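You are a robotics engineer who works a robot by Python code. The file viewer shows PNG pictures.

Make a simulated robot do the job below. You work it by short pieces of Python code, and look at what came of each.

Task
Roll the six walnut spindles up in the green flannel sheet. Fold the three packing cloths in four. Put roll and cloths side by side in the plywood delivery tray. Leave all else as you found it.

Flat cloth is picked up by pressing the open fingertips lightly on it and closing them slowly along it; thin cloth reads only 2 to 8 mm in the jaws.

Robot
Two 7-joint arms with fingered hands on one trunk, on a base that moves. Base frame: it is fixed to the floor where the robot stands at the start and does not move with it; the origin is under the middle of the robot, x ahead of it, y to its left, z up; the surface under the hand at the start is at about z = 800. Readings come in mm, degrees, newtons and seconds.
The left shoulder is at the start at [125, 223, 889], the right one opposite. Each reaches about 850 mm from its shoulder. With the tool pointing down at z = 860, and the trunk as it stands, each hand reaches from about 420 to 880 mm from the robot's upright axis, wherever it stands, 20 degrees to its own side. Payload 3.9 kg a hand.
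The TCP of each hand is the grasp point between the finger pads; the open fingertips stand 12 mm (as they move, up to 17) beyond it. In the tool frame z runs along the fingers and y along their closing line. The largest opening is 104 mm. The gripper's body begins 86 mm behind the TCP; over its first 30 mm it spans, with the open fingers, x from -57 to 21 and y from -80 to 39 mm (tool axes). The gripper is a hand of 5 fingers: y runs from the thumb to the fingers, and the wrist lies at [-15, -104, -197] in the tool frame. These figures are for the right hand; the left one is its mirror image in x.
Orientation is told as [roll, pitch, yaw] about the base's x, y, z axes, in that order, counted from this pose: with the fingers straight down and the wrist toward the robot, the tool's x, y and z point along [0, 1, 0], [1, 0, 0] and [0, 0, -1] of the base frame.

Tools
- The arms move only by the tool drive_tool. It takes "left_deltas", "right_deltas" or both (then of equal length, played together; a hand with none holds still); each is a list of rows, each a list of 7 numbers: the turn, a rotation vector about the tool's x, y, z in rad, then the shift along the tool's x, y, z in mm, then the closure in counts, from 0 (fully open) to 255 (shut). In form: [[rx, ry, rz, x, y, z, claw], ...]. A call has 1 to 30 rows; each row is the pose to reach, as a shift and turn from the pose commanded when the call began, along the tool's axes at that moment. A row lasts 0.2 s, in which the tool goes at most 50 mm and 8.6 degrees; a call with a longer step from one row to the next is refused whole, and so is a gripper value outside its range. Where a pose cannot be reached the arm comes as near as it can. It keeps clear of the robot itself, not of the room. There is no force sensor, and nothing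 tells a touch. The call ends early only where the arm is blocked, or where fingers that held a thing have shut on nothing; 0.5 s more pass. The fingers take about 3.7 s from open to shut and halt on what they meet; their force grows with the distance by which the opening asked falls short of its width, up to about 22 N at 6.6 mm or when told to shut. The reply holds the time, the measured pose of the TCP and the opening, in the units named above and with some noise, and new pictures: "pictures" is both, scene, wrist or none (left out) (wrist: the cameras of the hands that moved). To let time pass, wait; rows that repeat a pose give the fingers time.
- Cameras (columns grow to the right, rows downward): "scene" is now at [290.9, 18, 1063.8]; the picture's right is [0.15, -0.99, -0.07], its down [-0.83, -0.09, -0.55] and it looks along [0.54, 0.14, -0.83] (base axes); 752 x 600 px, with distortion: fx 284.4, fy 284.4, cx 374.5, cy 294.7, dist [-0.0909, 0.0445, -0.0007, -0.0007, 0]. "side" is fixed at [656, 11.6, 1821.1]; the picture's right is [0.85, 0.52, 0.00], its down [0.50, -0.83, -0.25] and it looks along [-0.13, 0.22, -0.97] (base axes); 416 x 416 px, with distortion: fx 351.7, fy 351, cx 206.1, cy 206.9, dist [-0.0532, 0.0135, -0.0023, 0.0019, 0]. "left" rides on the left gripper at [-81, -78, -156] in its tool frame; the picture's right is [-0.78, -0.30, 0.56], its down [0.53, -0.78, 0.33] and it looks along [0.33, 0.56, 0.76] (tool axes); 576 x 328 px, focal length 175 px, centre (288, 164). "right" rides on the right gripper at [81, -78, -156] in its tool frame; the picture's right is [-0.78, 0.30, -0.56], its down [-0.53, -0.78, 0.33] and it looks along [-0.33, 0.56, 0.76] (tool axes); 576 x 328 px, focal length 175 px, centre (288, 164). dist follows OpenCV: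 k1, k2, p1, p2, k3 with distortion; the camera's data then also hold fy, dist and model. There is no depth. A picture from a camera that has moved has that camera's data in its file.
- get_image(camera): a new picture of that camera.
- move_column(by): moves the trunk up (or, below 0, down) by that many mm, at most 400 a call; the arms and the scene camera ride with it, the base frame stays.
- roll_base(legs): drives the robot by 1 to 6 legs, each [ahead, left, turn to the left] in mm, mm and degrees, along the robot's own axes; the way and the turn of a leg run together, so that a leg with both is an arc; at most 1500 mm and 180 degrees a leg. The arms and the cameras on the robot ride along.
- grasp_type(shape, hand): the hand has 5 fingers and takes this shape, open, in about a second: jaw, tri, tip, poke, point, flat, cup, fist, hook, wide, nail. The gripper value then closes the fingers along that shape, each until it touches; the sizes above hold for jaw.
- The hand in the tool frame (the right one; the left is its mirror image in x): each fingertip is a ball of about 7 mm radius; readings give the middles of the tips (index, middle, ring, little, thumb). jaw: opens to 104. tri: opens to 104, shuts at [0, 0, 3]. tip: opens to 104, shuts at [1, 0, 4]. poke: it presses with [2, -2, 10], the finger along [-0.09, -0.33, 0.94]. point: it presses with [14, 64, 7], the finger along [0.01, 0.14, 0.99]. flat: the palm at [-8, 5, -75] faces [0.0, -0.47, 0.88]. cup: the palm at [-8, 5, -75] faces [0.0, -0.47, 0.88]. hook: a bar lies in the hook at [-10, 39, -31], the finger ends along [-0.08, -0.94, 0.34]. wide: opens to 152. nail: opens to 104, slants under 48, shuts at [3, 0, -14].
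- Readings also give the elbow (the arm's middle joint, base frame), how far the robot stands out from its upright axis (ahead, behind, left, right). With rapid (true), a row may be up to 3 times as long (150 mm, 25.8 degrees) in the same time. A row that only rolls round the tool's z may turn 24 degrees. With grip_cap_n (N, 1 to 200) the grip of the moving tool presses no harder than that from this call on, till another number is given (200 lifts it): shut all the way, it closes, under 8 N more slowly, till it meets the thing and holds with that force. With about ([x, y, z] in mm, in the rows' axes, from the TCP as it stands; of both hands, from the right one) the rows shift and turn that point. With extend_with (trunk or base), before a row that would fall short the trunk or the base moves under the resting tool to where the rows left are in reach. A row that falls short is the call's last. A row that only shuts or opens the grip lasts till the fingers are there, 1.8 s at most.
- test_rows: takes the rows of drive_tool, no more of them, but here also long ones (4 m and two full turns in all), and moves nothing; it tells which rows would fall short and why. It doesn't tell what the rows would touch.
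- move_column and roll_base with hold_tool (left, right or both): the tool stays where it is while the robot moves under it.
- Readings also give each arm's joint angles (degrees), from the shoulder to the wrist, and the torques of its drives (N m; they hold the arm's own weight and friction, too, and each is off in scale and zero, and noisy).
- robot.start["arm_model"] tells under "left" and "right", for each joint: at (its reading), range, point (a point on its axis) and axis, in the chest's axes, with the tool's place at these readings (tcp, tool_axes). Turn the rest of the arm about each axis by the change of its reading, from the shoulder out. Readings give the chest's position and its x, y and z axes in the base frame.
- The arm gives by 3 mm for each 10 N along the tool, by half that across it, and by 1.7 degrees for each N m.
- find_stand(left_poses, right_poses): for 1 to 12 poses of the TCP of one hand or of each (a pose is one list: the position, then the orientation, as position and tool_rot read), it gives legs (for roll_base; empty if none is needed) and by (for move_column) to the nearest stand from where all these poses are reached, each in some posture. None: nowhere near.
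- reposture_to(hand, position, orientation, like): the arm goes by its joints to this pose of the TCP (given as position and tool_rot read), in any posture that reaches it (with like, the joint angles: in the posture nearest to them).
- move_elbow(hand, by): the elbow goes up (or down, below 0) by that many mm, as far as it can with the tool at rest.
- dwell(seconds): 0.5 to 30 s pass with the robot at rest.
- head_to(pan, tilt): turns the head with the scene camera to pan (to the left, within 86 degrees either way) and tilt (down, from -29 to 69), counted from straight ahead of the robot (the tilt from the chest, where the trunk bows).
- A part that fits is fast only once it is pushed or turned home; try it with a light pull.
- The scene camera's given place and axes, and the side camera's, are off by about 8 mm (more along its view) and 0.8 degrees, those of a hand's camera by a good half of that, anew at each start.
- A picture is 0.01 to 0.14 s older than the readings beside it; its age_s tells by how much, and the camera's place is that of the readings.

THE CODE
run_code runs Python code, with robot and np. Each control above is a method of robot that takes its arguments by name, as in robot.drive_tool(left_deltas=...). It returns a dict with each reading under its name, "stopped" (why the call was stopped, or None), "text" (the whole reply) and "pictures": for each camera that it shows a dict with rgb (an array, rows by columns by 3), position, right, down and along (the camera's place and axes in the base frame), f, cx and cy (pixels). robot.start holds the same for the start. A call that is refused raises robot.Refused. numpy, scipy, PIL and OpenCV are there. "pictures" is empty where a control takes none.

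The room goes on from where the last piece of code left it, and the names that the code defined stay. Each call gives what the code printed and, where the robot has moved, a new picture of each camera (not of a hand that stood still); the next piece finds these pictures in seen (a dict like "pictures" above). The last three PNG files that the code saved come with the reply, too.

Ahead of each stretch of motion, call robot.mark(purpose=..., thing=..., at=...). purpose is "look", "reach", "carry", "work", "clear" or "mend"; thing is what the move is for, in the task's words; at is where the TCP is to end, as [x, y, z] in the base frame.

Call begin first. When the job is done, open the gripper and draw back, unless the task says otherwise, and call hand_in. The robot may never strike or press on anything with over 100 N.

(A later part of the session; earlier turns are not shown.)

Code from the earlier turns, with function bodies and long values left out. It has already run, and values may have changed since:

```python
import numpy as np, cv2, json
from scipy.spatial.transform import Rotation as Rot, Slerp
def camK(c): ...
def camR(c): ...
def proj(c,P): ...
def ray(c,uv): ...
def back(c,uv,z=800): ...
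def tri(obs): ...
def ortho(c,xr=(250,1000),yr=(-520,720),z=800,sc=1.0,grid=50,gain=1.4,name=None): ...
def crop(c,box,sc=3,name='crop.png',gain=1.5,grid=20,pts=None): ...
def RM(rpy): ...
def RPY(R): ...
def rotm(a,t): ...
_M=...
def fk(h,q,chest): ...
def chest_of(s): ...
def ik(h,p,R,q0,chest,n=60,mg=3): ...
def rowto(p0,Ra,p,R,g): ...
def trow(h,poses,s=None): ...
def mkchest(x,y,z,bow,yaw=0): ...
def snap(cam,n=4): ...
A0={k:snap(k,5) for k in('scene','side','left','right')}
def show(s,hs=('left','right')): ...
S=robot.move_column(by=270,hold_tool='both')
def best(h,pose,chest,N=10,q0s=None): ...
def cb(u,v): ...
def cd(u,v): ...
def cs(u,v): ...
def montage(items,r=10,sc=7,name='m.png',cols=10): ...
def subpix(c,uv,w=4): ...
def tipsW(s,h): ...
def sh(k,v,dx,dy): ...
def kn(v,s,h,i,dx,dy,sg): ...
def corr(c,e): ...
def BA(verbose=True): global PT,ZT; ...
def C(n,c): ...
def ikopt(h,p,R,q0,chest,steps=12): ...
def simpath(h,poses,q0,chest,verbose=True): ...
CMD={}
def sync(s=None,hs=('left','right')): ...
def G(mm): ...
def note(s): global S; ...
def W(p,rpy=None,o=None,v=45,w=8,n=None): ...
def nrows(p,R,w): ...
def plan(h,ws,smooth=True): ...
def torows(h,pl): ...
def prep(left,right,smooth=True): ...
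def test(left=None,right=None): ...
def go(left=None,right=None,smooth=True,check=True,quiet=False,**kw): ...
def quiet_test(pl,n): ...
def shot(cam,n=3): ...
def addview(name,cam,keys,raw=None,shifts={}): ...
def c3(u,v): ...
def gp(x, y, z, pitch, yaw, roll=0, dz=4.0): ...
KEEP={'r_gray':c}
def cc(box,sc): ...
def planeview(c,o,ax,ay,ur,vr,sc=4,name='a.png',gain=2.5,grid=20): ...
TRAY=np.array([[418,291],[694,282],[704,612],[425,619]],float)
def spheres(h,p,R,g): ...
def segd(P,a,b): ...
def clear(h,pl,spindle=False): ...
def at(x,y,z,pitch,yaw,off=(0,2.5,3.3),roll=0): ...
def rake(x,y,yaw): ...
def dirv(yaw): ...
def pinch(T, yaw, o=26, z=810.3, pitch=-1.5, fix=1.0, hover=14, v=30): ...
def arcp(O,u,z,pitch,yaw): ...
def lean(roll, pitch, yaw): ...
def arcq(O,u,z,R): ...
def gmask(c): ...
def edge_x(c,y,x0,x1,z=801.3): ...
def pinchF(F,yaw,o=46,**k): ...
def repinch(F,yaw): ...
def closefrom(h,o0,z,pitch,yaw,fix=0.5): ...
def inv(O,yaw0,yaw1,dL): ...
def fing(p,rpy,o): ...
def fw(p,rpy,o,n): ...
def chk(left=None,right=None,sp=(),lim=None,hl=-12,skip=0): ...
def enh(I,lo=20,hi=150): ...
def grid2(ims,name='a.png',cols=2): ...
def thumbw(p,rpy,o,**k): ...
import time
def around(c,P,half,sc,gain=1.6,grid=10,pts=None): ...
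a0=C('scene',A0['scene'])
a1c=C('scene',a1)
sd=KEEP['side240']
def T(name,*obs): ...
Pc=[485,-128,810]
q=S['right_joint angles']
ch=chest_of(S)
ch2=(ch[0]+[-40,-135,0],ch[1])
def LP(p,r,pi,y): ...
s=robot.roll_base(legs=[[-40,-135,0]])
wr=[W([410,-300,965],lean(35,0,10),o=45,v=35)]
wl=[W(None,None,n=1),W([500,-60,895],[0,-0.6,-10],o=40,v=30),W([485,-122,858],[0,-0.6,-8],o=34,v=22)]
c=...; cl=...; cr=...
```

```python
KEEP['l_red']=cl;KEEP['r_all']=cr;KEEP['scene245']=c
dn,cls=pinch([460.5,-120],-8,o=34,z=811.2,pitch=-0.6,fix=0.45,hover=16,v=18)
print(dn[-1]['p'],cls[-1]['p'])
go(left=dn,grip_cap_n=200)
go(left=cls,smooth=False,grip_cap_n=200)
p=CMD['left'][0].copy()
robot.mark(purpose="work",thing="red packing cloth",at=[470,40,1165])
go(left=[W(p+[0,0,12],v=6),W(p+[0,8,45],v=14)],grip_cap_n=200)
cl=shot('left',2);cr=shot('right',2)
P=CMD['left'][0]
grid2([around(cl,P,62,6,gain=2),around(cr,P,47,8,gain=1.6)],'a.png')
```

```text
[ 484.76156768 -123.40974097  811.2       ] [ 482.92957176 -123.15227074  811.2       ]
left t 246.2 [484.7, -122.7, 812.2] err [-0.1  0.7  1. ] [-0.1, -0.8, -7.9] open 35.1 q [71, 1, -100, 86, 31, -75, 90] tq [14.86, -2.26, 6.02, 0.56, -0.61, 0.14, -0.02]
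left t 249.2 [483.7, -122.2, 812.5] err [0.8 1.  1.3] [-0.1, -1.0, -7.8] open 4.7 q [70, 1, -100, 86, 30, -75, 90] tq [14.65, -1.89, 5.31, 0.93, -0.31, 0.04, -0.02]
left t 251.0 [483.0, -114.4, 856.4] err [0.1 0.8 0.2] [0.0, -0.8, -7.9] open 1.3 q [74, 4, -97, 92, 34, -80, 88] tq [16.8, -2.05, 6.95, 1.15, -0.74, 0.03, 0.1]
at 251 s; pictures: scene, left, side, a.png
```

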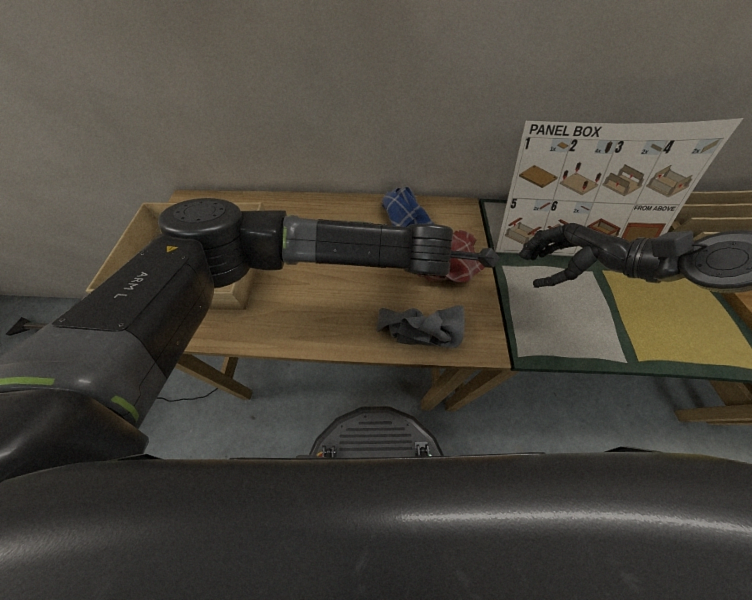

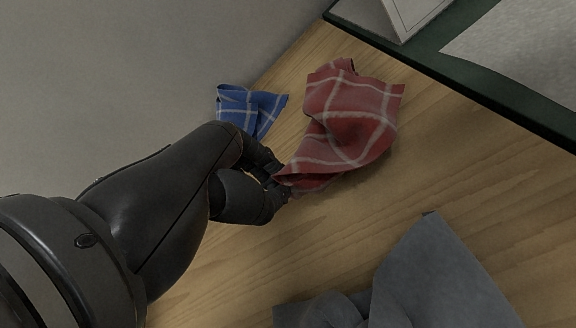

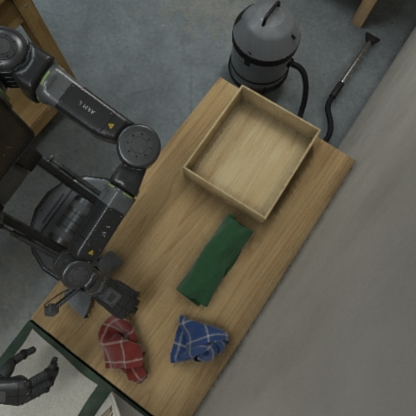

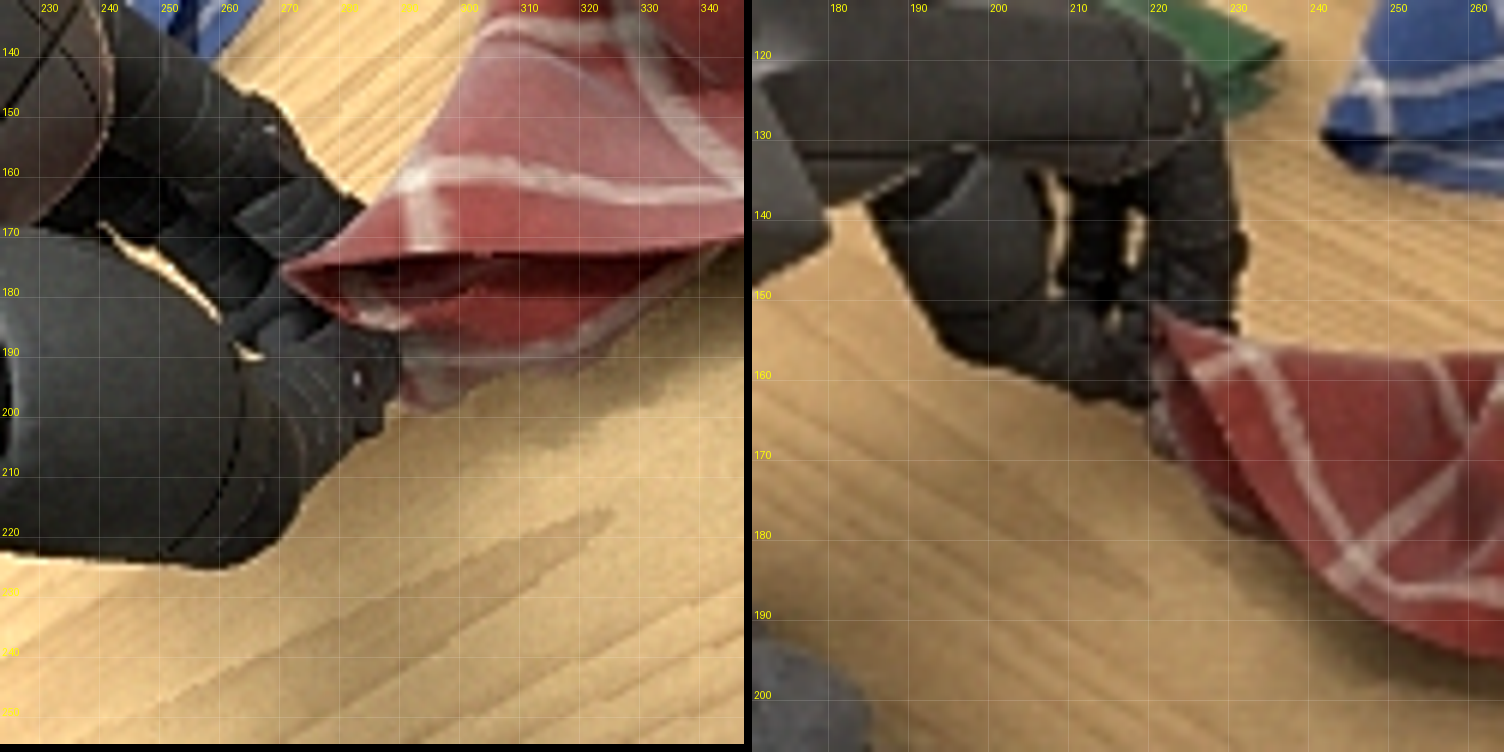

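```python
wl=[W([492,-105,960],lean(-12,0,-8),v=30),W([495,-50,1090],lean(-30,0,-8),v=34),W([490,20,1160],lean(-45,0,-8),v=28),W([485,45,1175],lean(-48,0,-8),v=12)]
wr=[W(None,None,n=5),W([445,-190,935],lean(65,0,0),o=40,v=16)]
if chk(left=wl,right=wr):
    go(left=wl,right=wr,grip_cap_n=200)
    cl=shot('left',1);cr=shot('right',1);c=shot('scene',1)
    crop(c,(250,80,500,330),sc=4,name='a.png',gain=1.8)
    crop(cr,(0,0,576,328),sc=2.5,name='b.png',gain=1.4,grid=0)
```

```text
left {'tray': (337.6, 16), 'wall': (272.1, 5), 'table': (57.0, 1)}
right {'tray': (469.7, 16), 'wall': (301.6, 13), 'table': (92.5, 13)}
hands 112 
16 rows: every row is in reach
left t 255.1 [485.1, 46.1, 1174.8] err [ 0.1  1.1 -0.2] [-47.9, -6.1, -5.3] open 0.9 q [79, 52, -58, 121, 73, -55, 80] tq [14.03, 0.71, 6.85, -1.0, -0.45, 1.03, 0.02]
right t 255.1 [445.1, -188.3, 935.9] err [0.1 1.7 0.9] [64.9, 0.2, -0.1] open 39.8 q [17, 71, -42, 114, 122, -14, 11] tq [11.54, 8.18, 5.95, 3.39, 0.09, 0.72, -0.12]
at 256 s; pictures: scene, right, left, side, a.png, b.png
```

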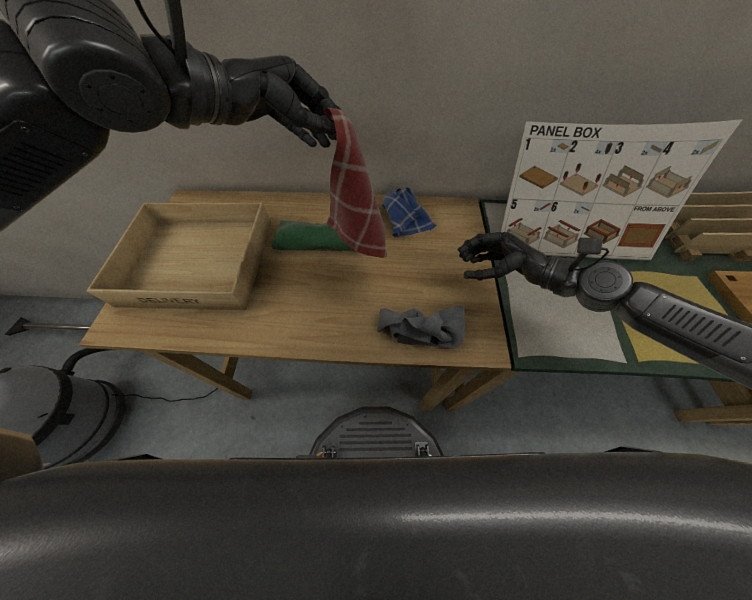

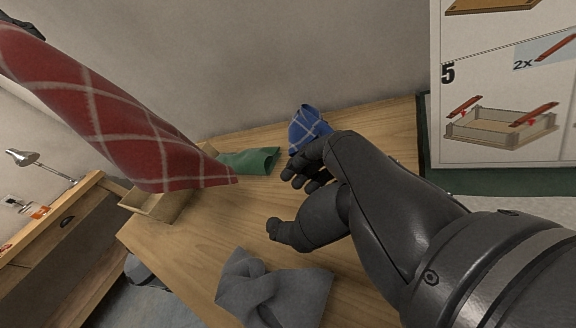

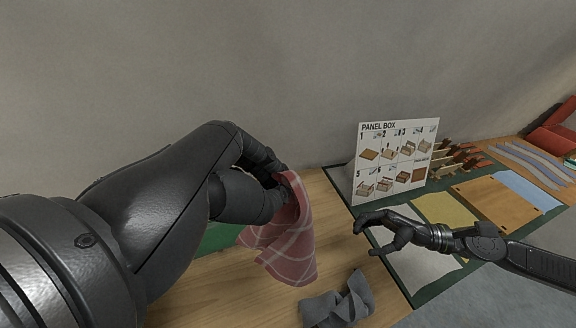

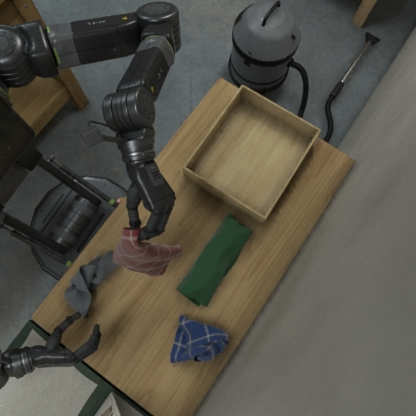

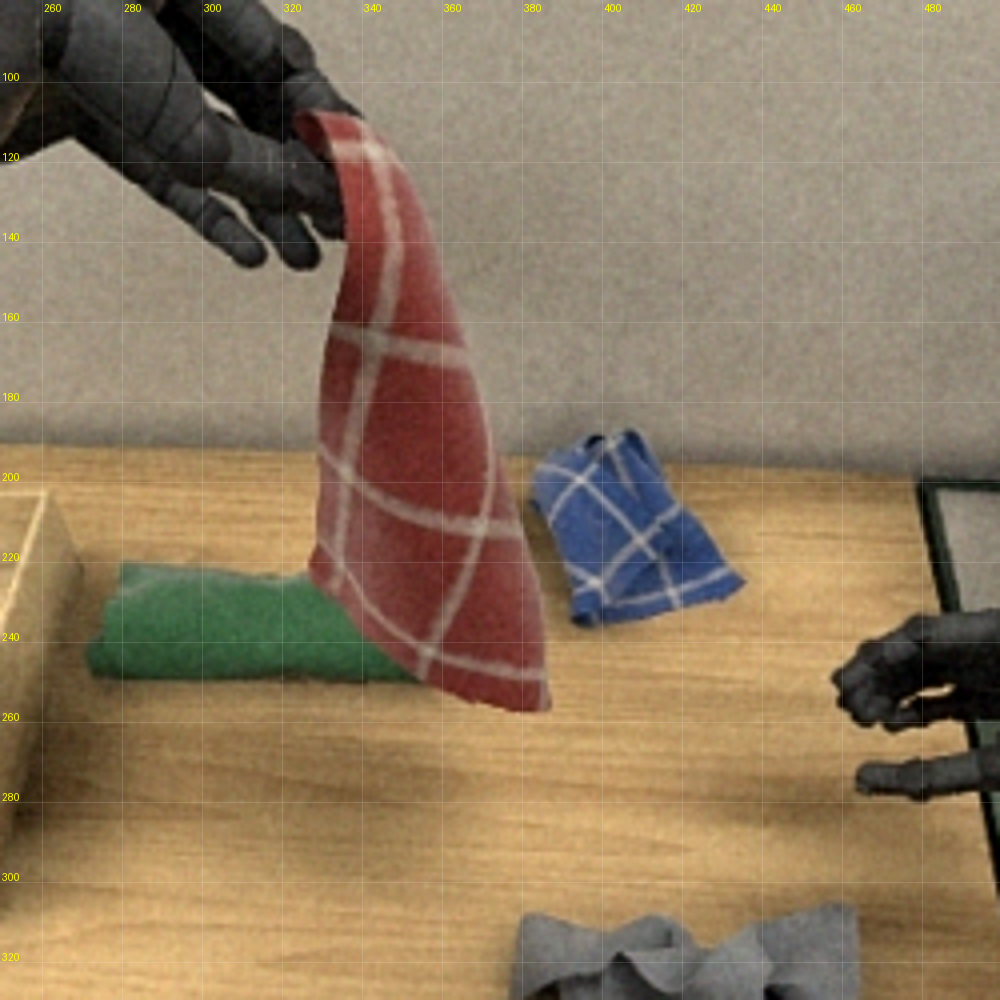

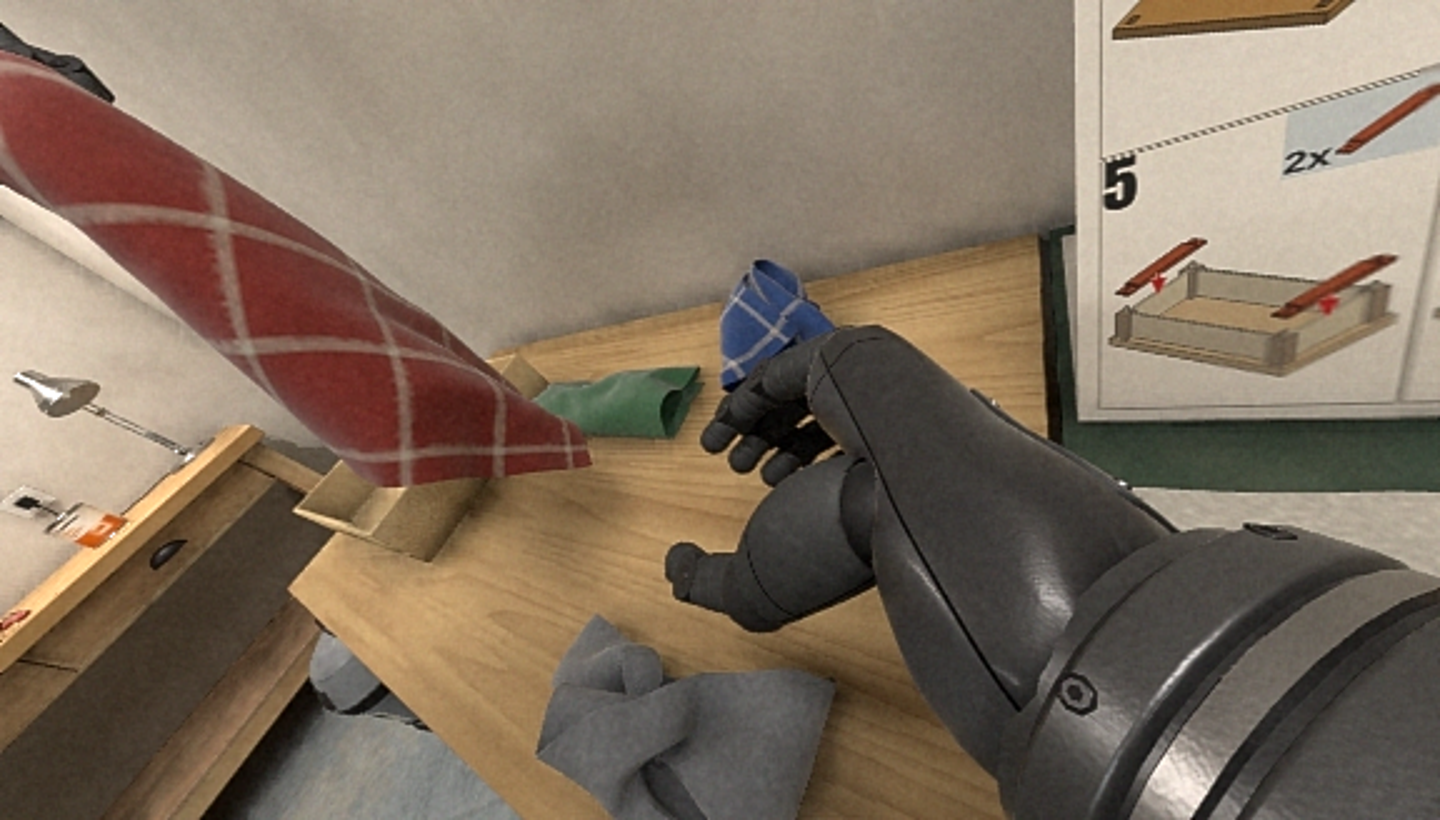

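```python
time.sleep(1.5)
cl=shot('left',3);cr=shot('right',3);c=shot('scene',3);sd=shot('side',3)
grid2([crop(cl,(220,150,360,290),sc=5.4,name=None,gain=1.7,grid=10),crop(c,(270,100,430,260),sc=4.7,name=None,gain=2,grid=10),crop(sd,(100,205,195,300),sc=7.9,name=None,gain=1.8,grid=10),crop(cr,(0,0,250,220),sc=3,name=None,gain=1.6,grid=20)],'a.png')
crop(c,(300,90,370,160),sc=12,name='b.png',gain=2.5,grid=10)
```

```text
at 257 s; pictures: a.png, b.png
```

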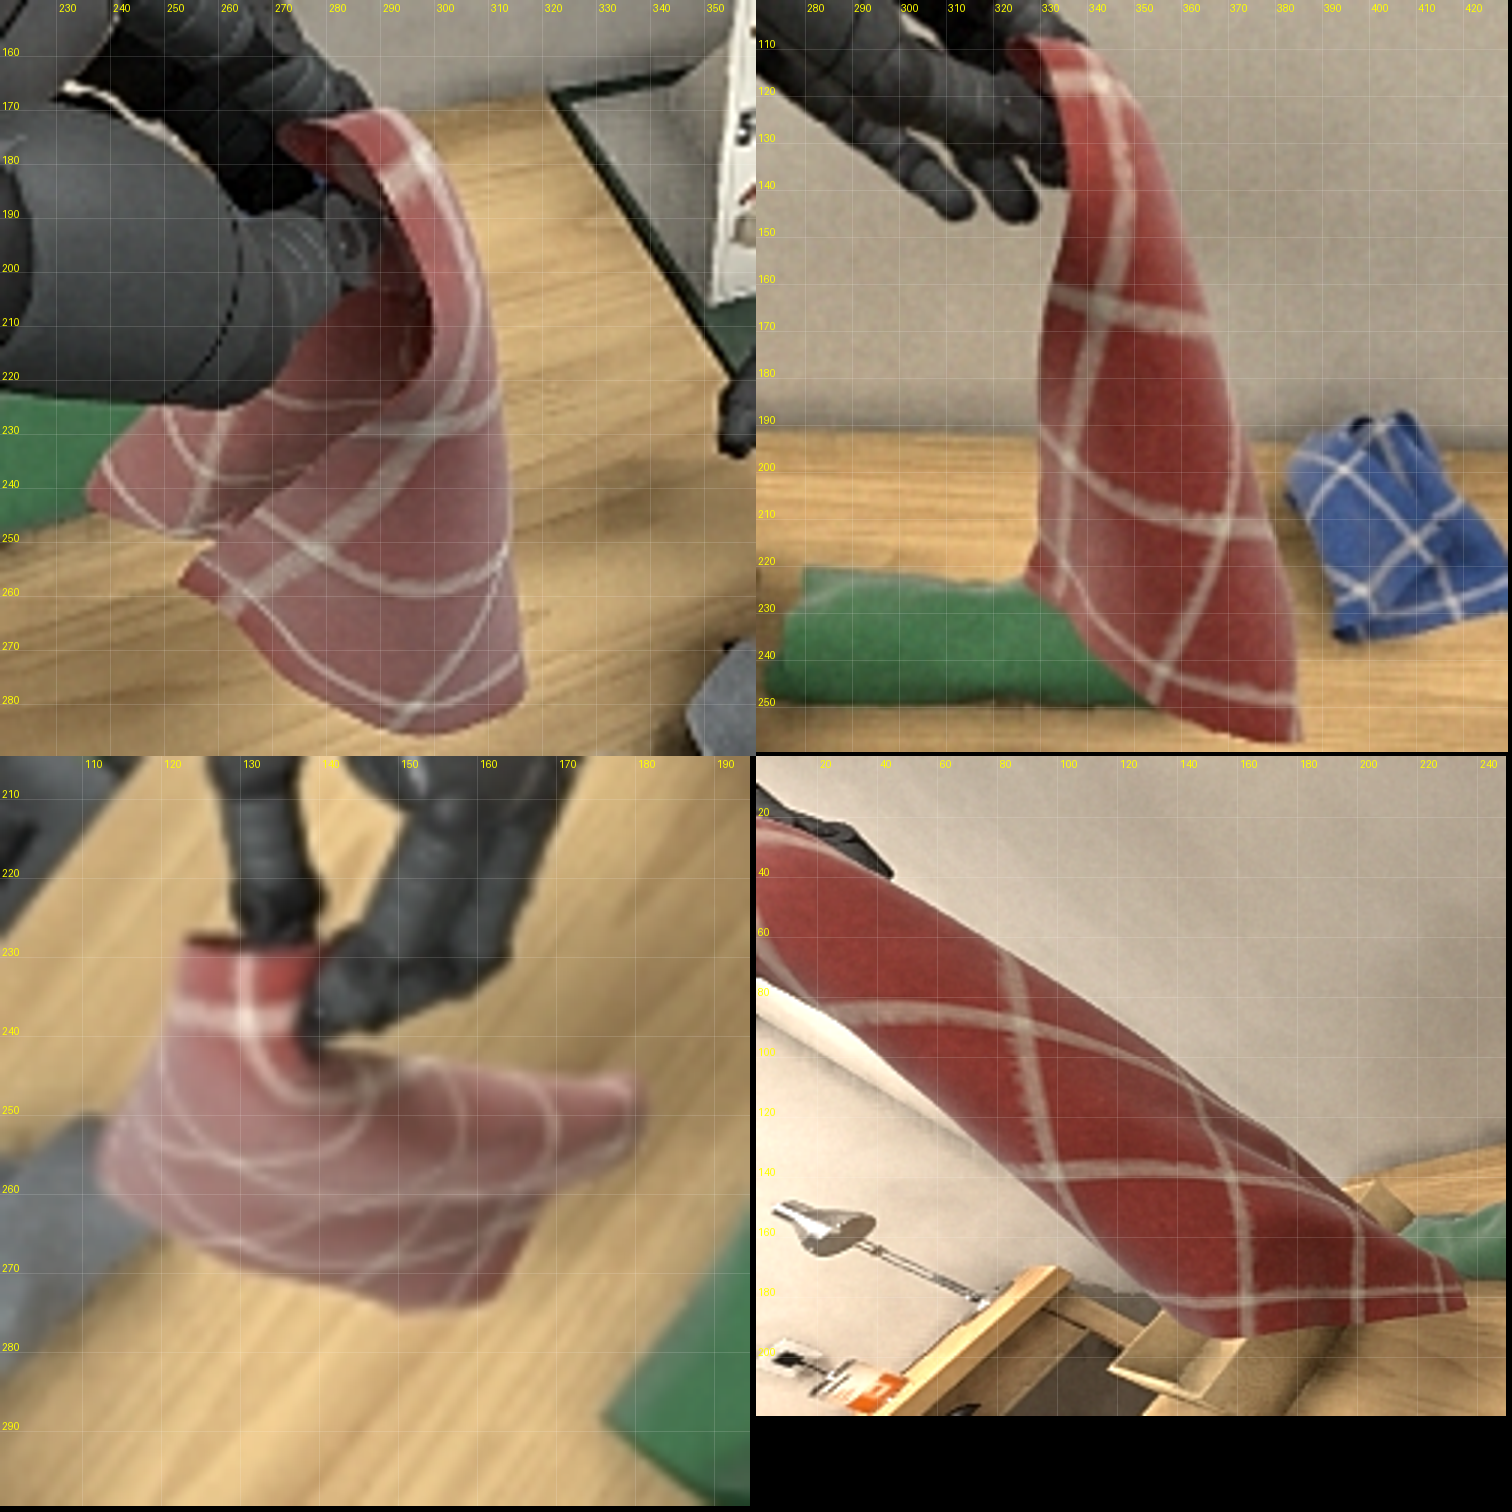

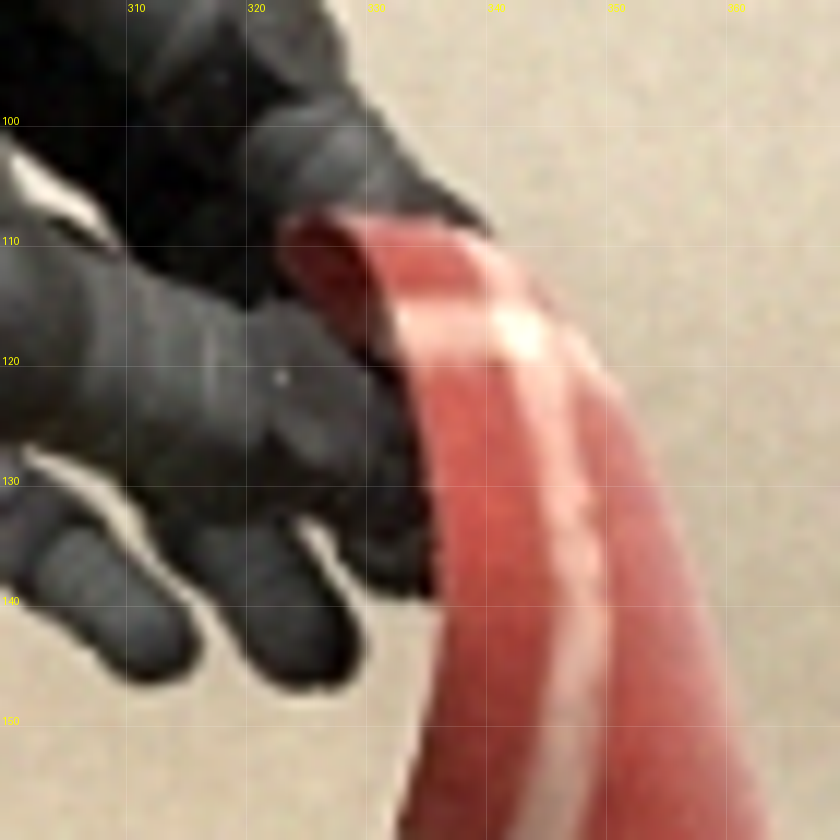

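```python
p1=T('P1',(c,(322.5,110.3)),(cl,(270.7,173.5)))
x0=T('x0',(c,(342.5,117)),(cl,(297,179)),(sd,(130.7,237)))
x1=T('x1',(c,(342.5,165)),(cl,(298,229)),(cr,(22,87)))
x2=T('x2',(c,(336,197.5)),(cl,(278.5,250.5)),(cr,(98,140)))
x3=T('x3',(c,(333.5,223.5)),(cl,(264.5,259.5)))
p2=T('P2',(c,(326.3,222.5)),(cl,(252.5,257)))
y1=T('y1',(c,(356.5,243)),(cl,(296,281.5)),(cr,(162.5,182)))
p4=T('P4',(cl,(235.3,242)),(sd,(176,256)))
p4=T('P4',(cl,(235.3,242)),(sd,(181,249)))
p3=T('P3',(cr,(236.5,183.5)),(sd,(162.5,272.5)))
print([round(np.linalg.norm(a-b)) for a,b in((p1,x0),(x0,x1),(x1,x2),(x2,x3),(x3,p2),(x3,y1))])
print(tipsW(S,'left'))
```

```text
P1 [ 500.6   59.4 1193.3] [0.4, 0.4]
x0 [ 488.8   33.8 1190.2] [1.2, 1.4, 0.6]
x1 [ 456.3   37.  1141.1] [2.2, 1.7, 3.0]
x2 [ 460.3   51.1 1072.3] [8.8, 3.4, 11.2]
x3 [ 471.6   62.  1017.7] [1.5, 1.5]
P2 [ 484.8   77.1 1007.1] [1.4, 1.4]
y1 [439.8  18.9 983.5] [12.4, 10.4, 8.0]
P4 [547.7  77.6 922.2] [14.6, 14.6]
P4 [547.6  88.5 928. ] [3.8, 3.8]
P3 [524.   12.6 854.8] [5.9, 5.9]
[28, 59, 70, 57, 23, 63]
[[ 494.39637861   37.85438785 1176.10277594]
 [ 491.82876078   50.45904379 1165.74999914]
 [ 491.25324977   64.360169   1153.95476684]
 [ 495.31183875   82.3061039  1152.35436814]
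 [ 488.43416007   47.41834336 1174.98800904]]
at 257 s; pictures: none, as the robot has not moved
```

```python
ch=chest_of(S)
for r,y in[(0,0),(15,0),(30,0),(15,25),(0,45),(0,70)]:
    print(r,y);simpath('left',[LP([480,110,1135],r,0,y)],S['left_joint angles'],ch)
```

```text
0 0
l [480, 110, 1135, np.float64(0.0), np.float64(0.0), np.float64(0.0)] err 0 marg 23 dq 9 [120, 41, -97, 116, 78, -81, 77] [278, 412, 1320]
15 0
l [480, 110, 1135, np.float64(15.0), np.float64(0.0), np.float64(0.0)] err 0 marg 23 dq 12 [126, 30, -105, 113, 79, -88, 75] [290, 363, 1359]
30 0
l [480, 110, 1135, np.float64(30.0), np.float64(0.0), np.float64(0.0)] err 0 marg 22 dq 12 [130, 20, -112, 109, 81, -93, 73] [295, 306, 1390]
15 25
l [480, 110, 1135, np.float64(13.6), np.float64(-6.3), np.float64(24.2)] err 0 marg 22 dq 12 [133, 19, -115, 109, 86, -93, 101] [285, 305, 1403]
0 45
l [480, 110, 1135, np.float64(0.0), np.float64(0.0), np.float64(45.0)] err 0 marg 21 dq 11 [133, 22, -115, 106, 93, -93, 119] [283, 320, 1399]
0 70
l [480, 110, 1135, np.float64(0.0), np.float64(0.0), np.float64(70.0)] err 0 marg 17 dq 11 [135, 13, -121, 96, 107, -98, 136] [287, 271, 1413]
at 257 s; pictures: none, as the robot has not moved
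```

```python
wl=[W([480,95,1135],lean(8,0,0),v=15,w=6)]
if chk(left=wl):
    robot.mark(purpose="work",thing="red packing cloth",at=[480,95,1135])
    go(left=wl,grip_cap_n=200)
    time.sleep(2)
    cl=shot('left',1);cr=shot('right',1);c=shot('scene',1);sd=shot('side',1)
    grid2([crop(cl,(200,130,398,328),sc=3.8,name=None,gain=1.7,grid=10),crop(c,(240,110,420,290),sc=4.2,name=None,gain=2,grid=10),crop(sd,(90,180,205,295),sc=6.5,name=None,gain=1.8,grid=10),crop(cr,(0,0,270,250),sc=2.8,name=None,gain=1.6,grid=20)],'a.png')
```

```text
left {'tray': (304.6, 10), 'wall': (289.6, 1), 'table': (322.5, 10)}
hands 296 
10 rows: every row is in reach
left t 259.9 [480.2, 96.2, 1135.0] err [0.2 1.2 0. ] [8.1, 0.0, 0.2] open 1.1 q [106, 33, -80, 114, 70, -102, 74] tq [14.7, -0.72, 6.73, -2.12, -0.73, 0.21, 0.01]
at 263 s; pictures: scene, left, side, a.png
```

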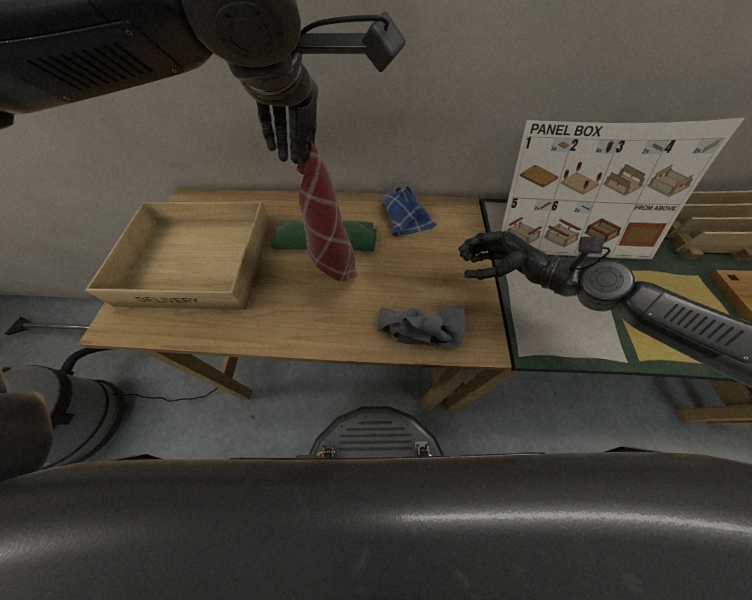

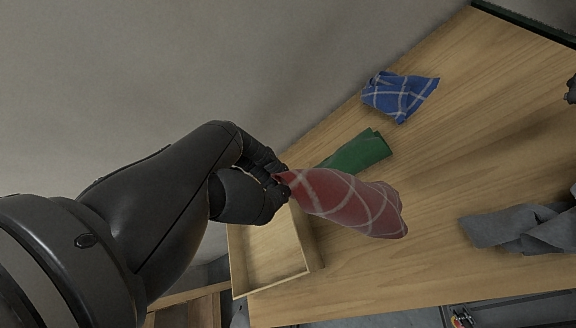

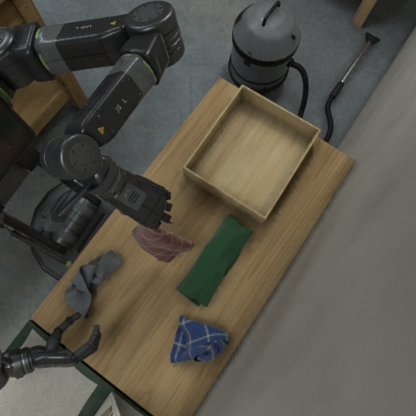

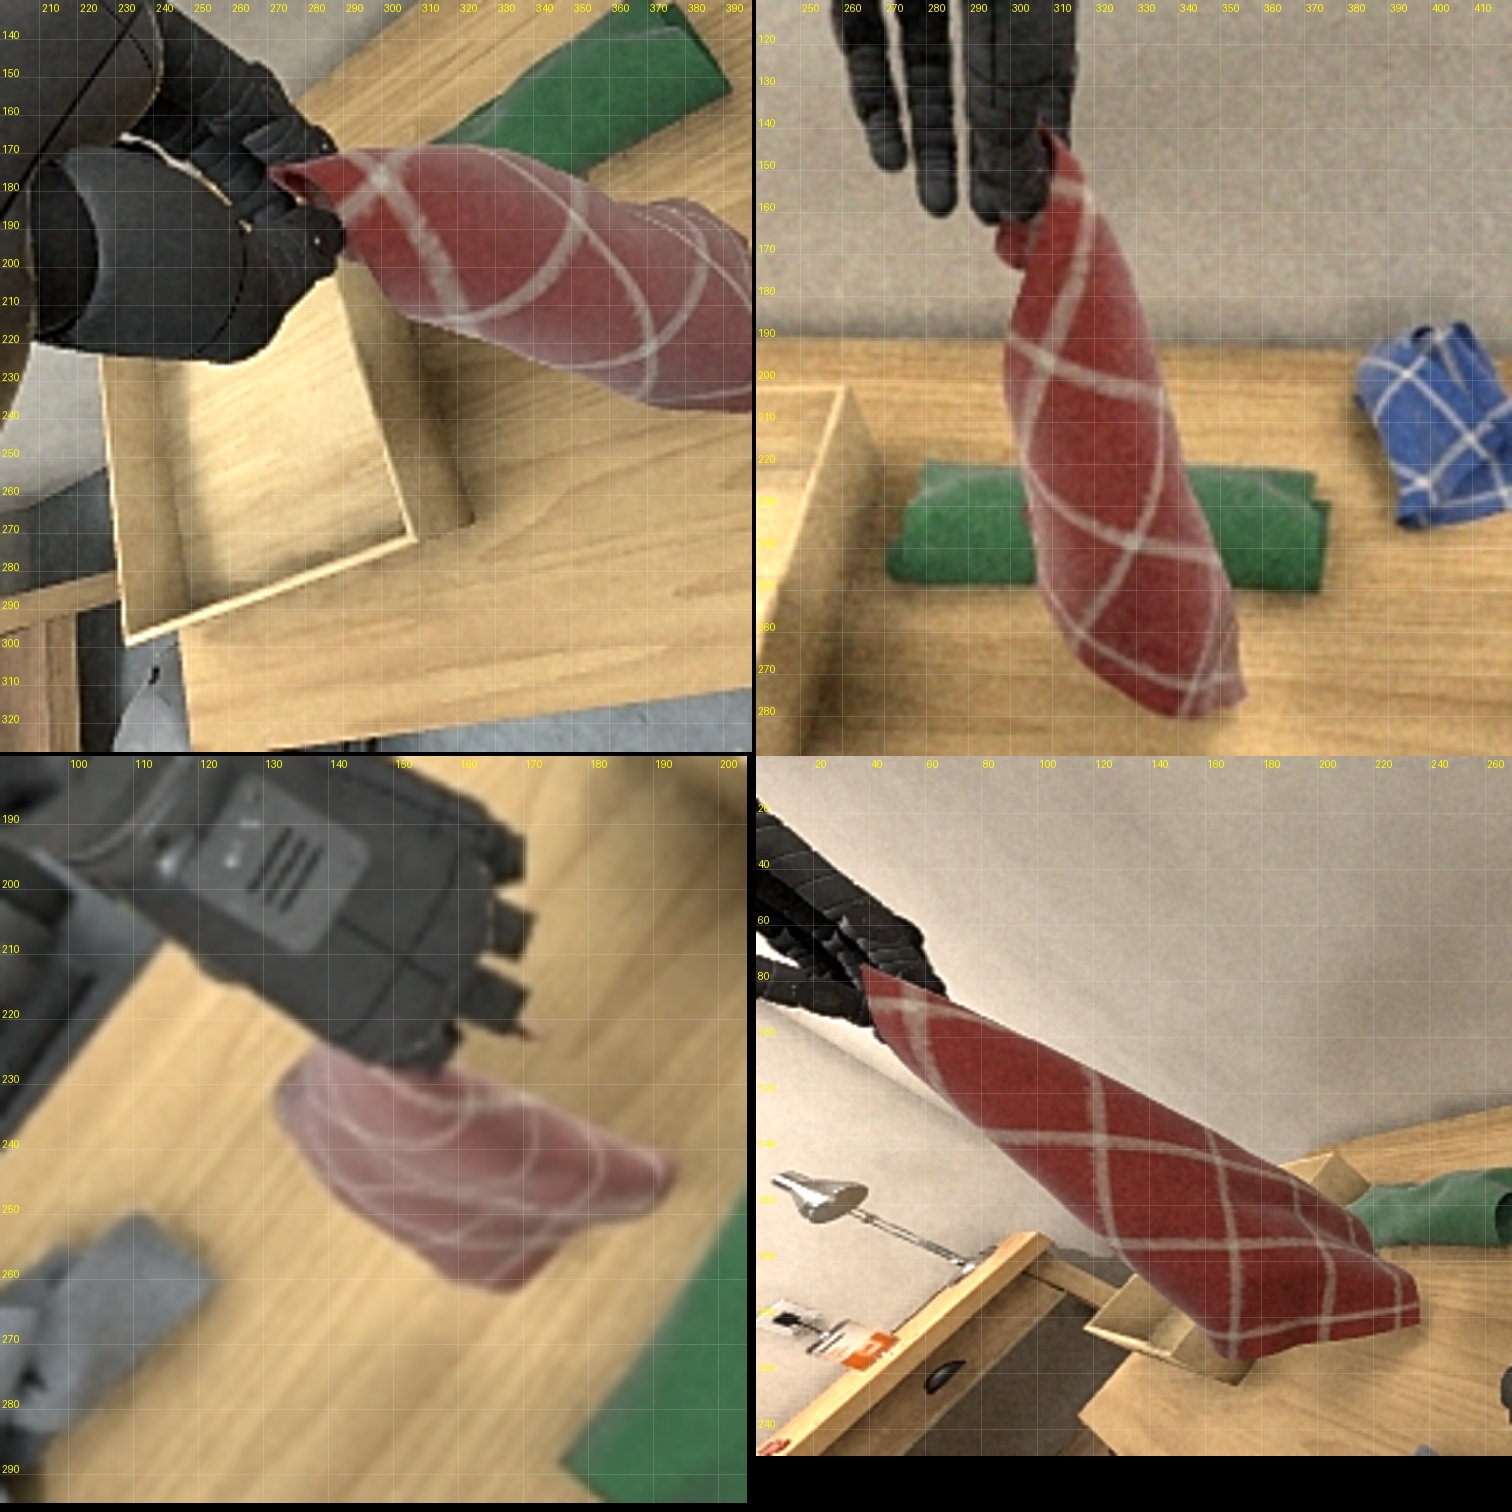

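```python
def RZ(a): return Rot.from_euler('z',a,degrees=True).as_matrix()
def PP(p,R): return list(p)+[float(v) for v in RPY(R).round(1)]
ch=chest_of(S)
for r,y in[(-30,75),(-30,90),(-45,90),(-20,100),(-30,110)]:
    print(r,y);simpath('left',[PP([540,110,1150],RZ(y)@lean(r,0,0))],S['left_joint angles'],ch)
for r,y in[(-45,-90),(-30,-110),(-30,-130)]:
    print(r,y);simpath('left',[PP([450,40,1150],RZ(y)@lean(r,0,0))],S['left_joint angles'],ch)
print('right')
for r,y in[(80,0),(80,-30),(80,-60),(80,-90),(110,-30),(130,-30),(80,30)]:
    print(r,y);simpath('right',[PP([500,60,930],RZ(y)@lean(r,0,0))],S['right_joint angles'],ch)
```

```text
-30 75
l [540, 110, 1150, -30.0, 0.0, 75.0] err 0 marg 11 dq 10 [128, 22, -112, 105, 80, -97, 161] [302, 316, 1374]
-30 90
l [540, 110, 1150, -30.0, 0.0, 90.0] err 0 marg 3 dq 12 [141, 6, -132, 96, 102, -87, 169] [269, 232, 1436]
-45 90
l [540, 110, 1150, -45.0, -0.0, 90.0] err 49 marg 3 dq 10 [115, 22, -99, 102, 64, -112, 169] [334, 317, 1316]
-20 100
l [540, 110, 1150, -20.0, 0.0, 100.0] err 0 marg 9 dq 10 [135, 4, -129, 82, 110, -99, 163] [293, 219, 1412]
-30 110
l [540, 110, 1150, -30.0, 0.0, 110.0] err 13 marg 3 dq 14 [142, -8, -144, 80, 123, -91, 169] [264, 155, 1434]
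-45 -90
l [450, 40, 1150, -45.0, 0.0, -90.0] err 0 marg 13 dq 11 [91, 21, -72, 61, 138, -102, -21] [360, 312, 1201]
-30 -110
l [450, 40, 1150, -30.0, 0.0, -110.0] err 0 marg 10 dq 11 [101, 17, -85, 59, 142, -105, -45] [361, 288, 1252]
-30 -130
l [450, 40, 1150, -30.0, 0.0, -130.0] err 6 marg 3 dq 22 [114, 6, -114, 51, 161, -112, -73] [353, 228, 1312]
right
80 0
r [500, 60, 930, 80.0, 0.0, 0.0] err 0 marg 29 dq 19 [30, 27, -53, 100, 41, -14, 81] [199, -367, 936]
80 -30
r [500, 60, 930, 80.0, 0.0, -30.0] err 0 marg 19 dq 46 [36, 24, -76, 109, 142, 55, -16] [227, -349, 945]
80 -60
r [500, 60, 930, 80.0, 0.0, -60.0] err 0 marg 17 dq 54 [18, 0, -62, 99, 118, 76, -25] [148, -214, 882]
80 -90
r [500, 60, 930, 80.0, -0.0, -90.0] err 0 marg 3 dq 50 [23, -20, -60, 72, 105, 102, -15] [166, -104, 917]
110 -30
r [500, 60, 930, 110.0, 0.0, -30.0] err 0 marg 28 dq 21 [23, 16, -67, 89, 87, 46, 38] [172, -304, 899]
130 -30
r [500, 60, 930, 130.0, 0.0, -30.0] err 9 marg 3 dq 16 [2, -20, -12, 70, 161, -45, -66] [68, -116, 888]
80 30
r [500, 60, 930, 80.0, 0.0, 30.0] err 0 marg 32 dq 12 [38, 18, -44, 74, 114, -50, 4] [249, -321, 951]
at 263 s; pictures: none, as the robot has not moved
```

```python
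wl=[W([465,85,1160],RZ(-40)@lean(-22,0,0),v=15,w=6),W([450,70,1170],RZ(-95)@lean(-42,0,0),v=15,w=6)]
wr=[W([495,-115,985],RZ(15)@lean(80,0,0),o=36,v=8,w=3)]
if chk(left=wl,right=wr):
    robot.mark(purpose="reach",thing="red packing cloth, second corner",at=[480,55,1000])
    go(left=wl,right=wr,grip_cap_n=200)
    time.sleep(2.5)
    cl=shot('left',1);cr=shot('right',1);c=shot('scene',1);sd=shot('side',1)
    Pq=[470,60,1030]
    grid2([around(cl,Pq,94,4,gain=1.7,grid=20),around(c,Pq,94,4,gain=2,grid=20),around(sd,Pq,62,6,gain=1.8),crop(cr,(30,0,360,328),sc=2.28,name=None,gain=1.6,grid=20)],'a.png')
```

```text
left {'tray': (304.9, 1), 'wall': (165.4, 19), 'table': (324.1, 1)}
right {'tray': (398.7, 19), 'wall': (246.7, 13), 'table': (93.8, 1)}
hands 210 
19 rows: every row is in reach
left t 267.1 [451.2, 71.8, 1170.0] err [1.2 1.8 0. ] [-41.9, 0.1, -95.1] open 0.9 q [89, 20, -59, 60, 130, -112, -20] tq [19.09, -0.33, 5.71, 0.86, 0.92, 0.36, 0.04]
right t 267.1 [495.8, -114.0, 985.9] err [0.8 1.  0.9] [79.9, 0.0, 15.0] open 37.1 q [31, 49, -39, 96, 129, -39, 7] tq [16.91, 5.88, 5.7, 4.79, 0.53, 0.4, -0.11]
at 269 s; pictures: scene, right, left, side, a.png
```

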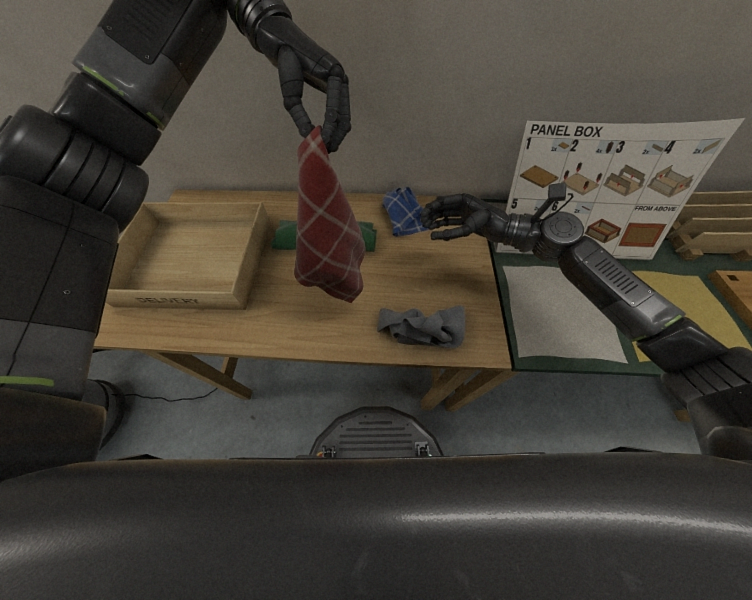

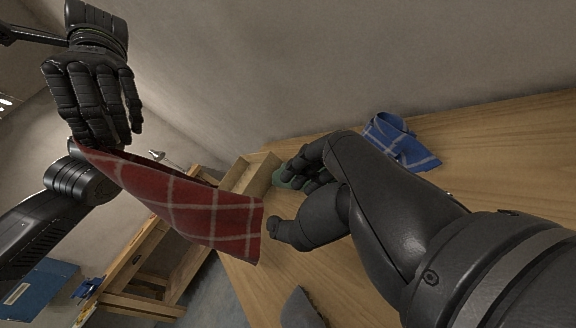

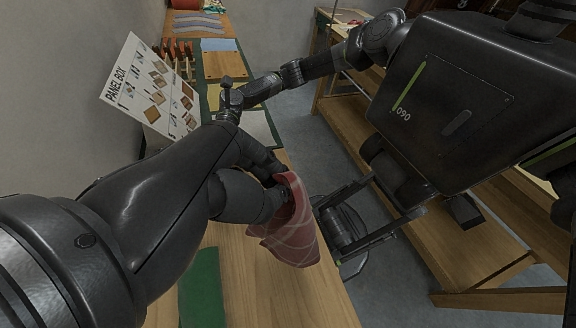

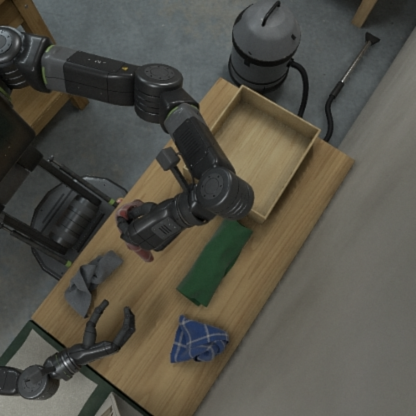

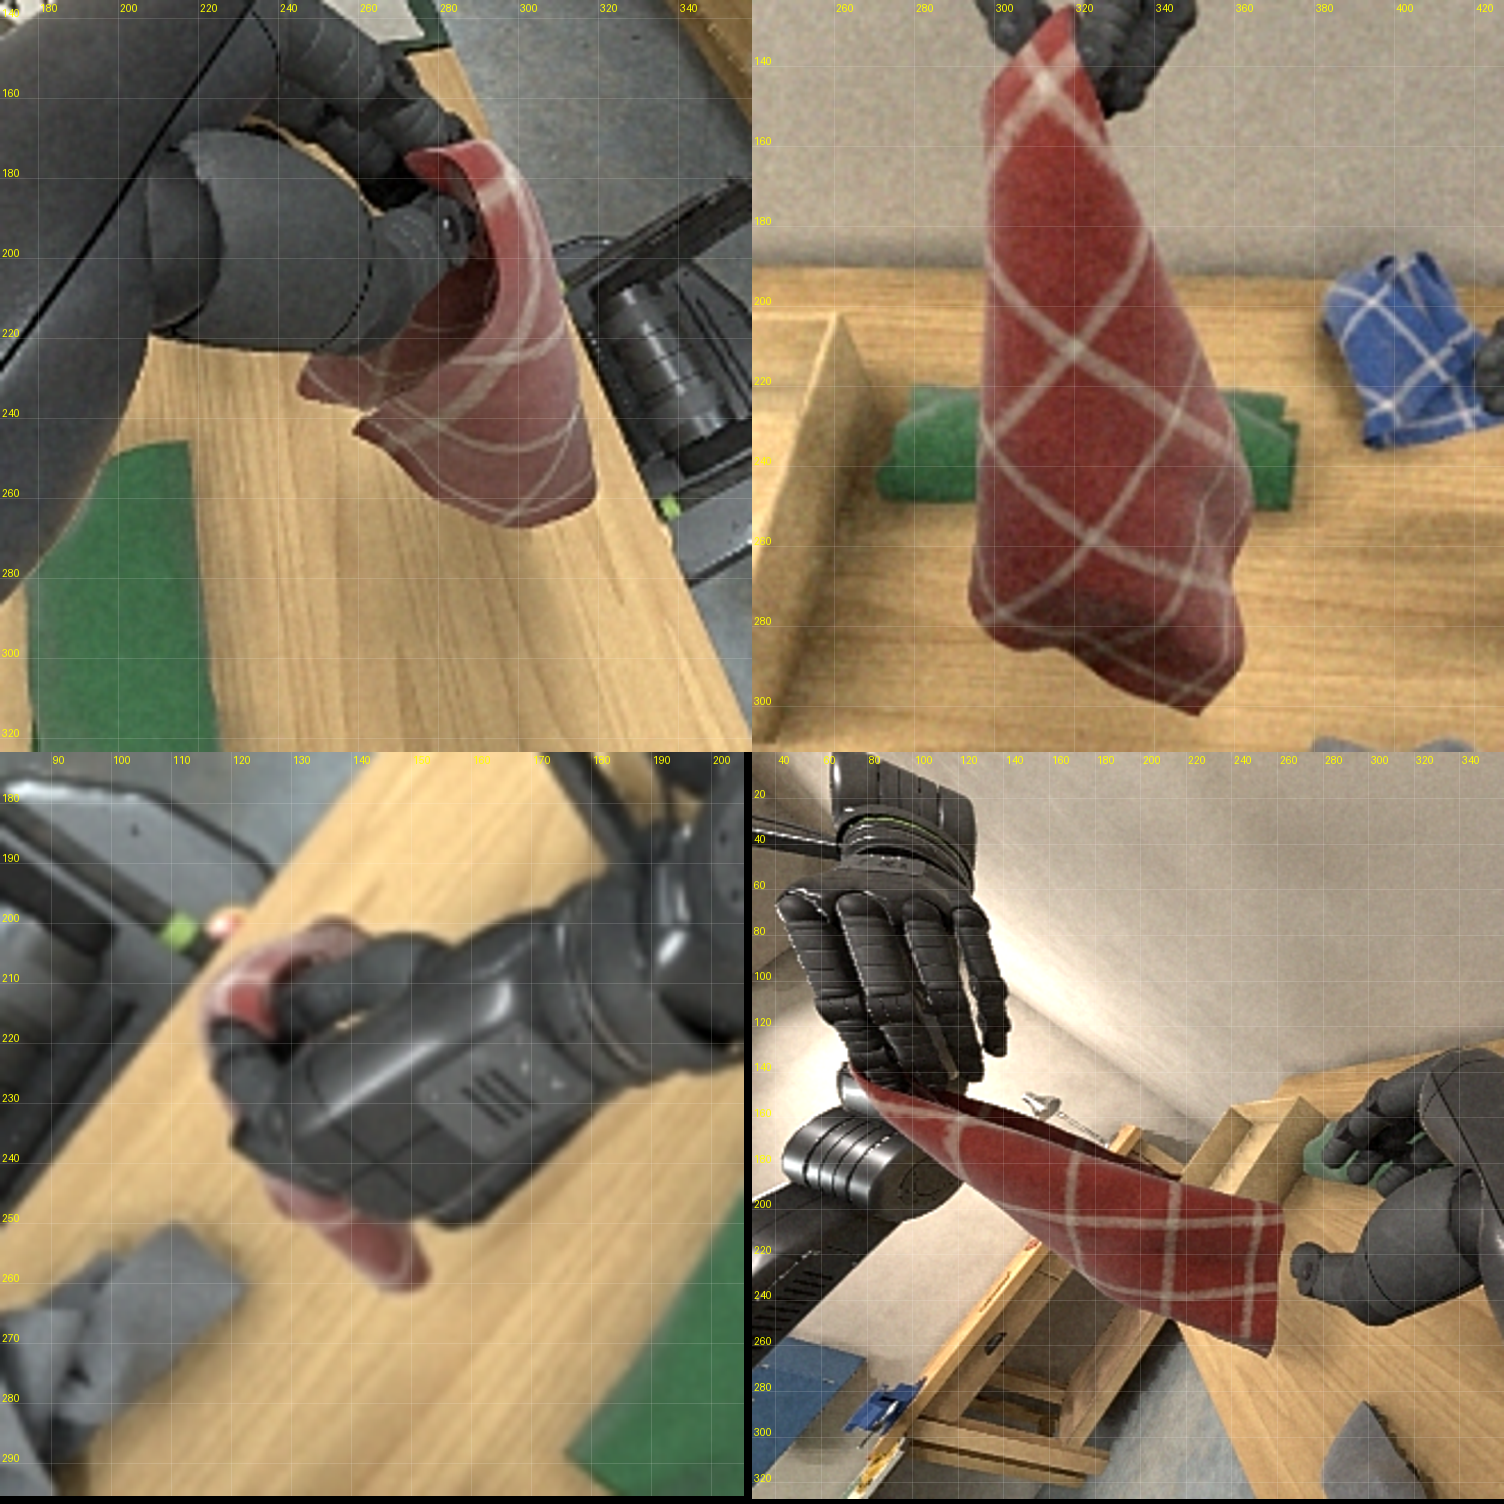

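```python
cl=shot('left',3);cr=shot('right',3);c=shot('scene',3);sd=shot('side',3)
grid2([crop(cl,(235,205,325,275),sc=8.3,name=None,gain=2.4,grid=10),crop(cr,(150,160,275,270),sc=6,name=None,gain=2.0,grid=10),crop(c,(285,200,385,305),sc=7,name=None,gain=2.2,grid=10),crop(sd,(105,195,185,275),sc=9,name=None,gain=2.0,grid=10)],'a.png')
print(cl['position'],cr['position'])
```

```text
[ 498.47831482  142.60242462 1330.77374635] [ 458.91044302 -268.19329146 1089.27030846]
at 269 s; pictures: a.png
```

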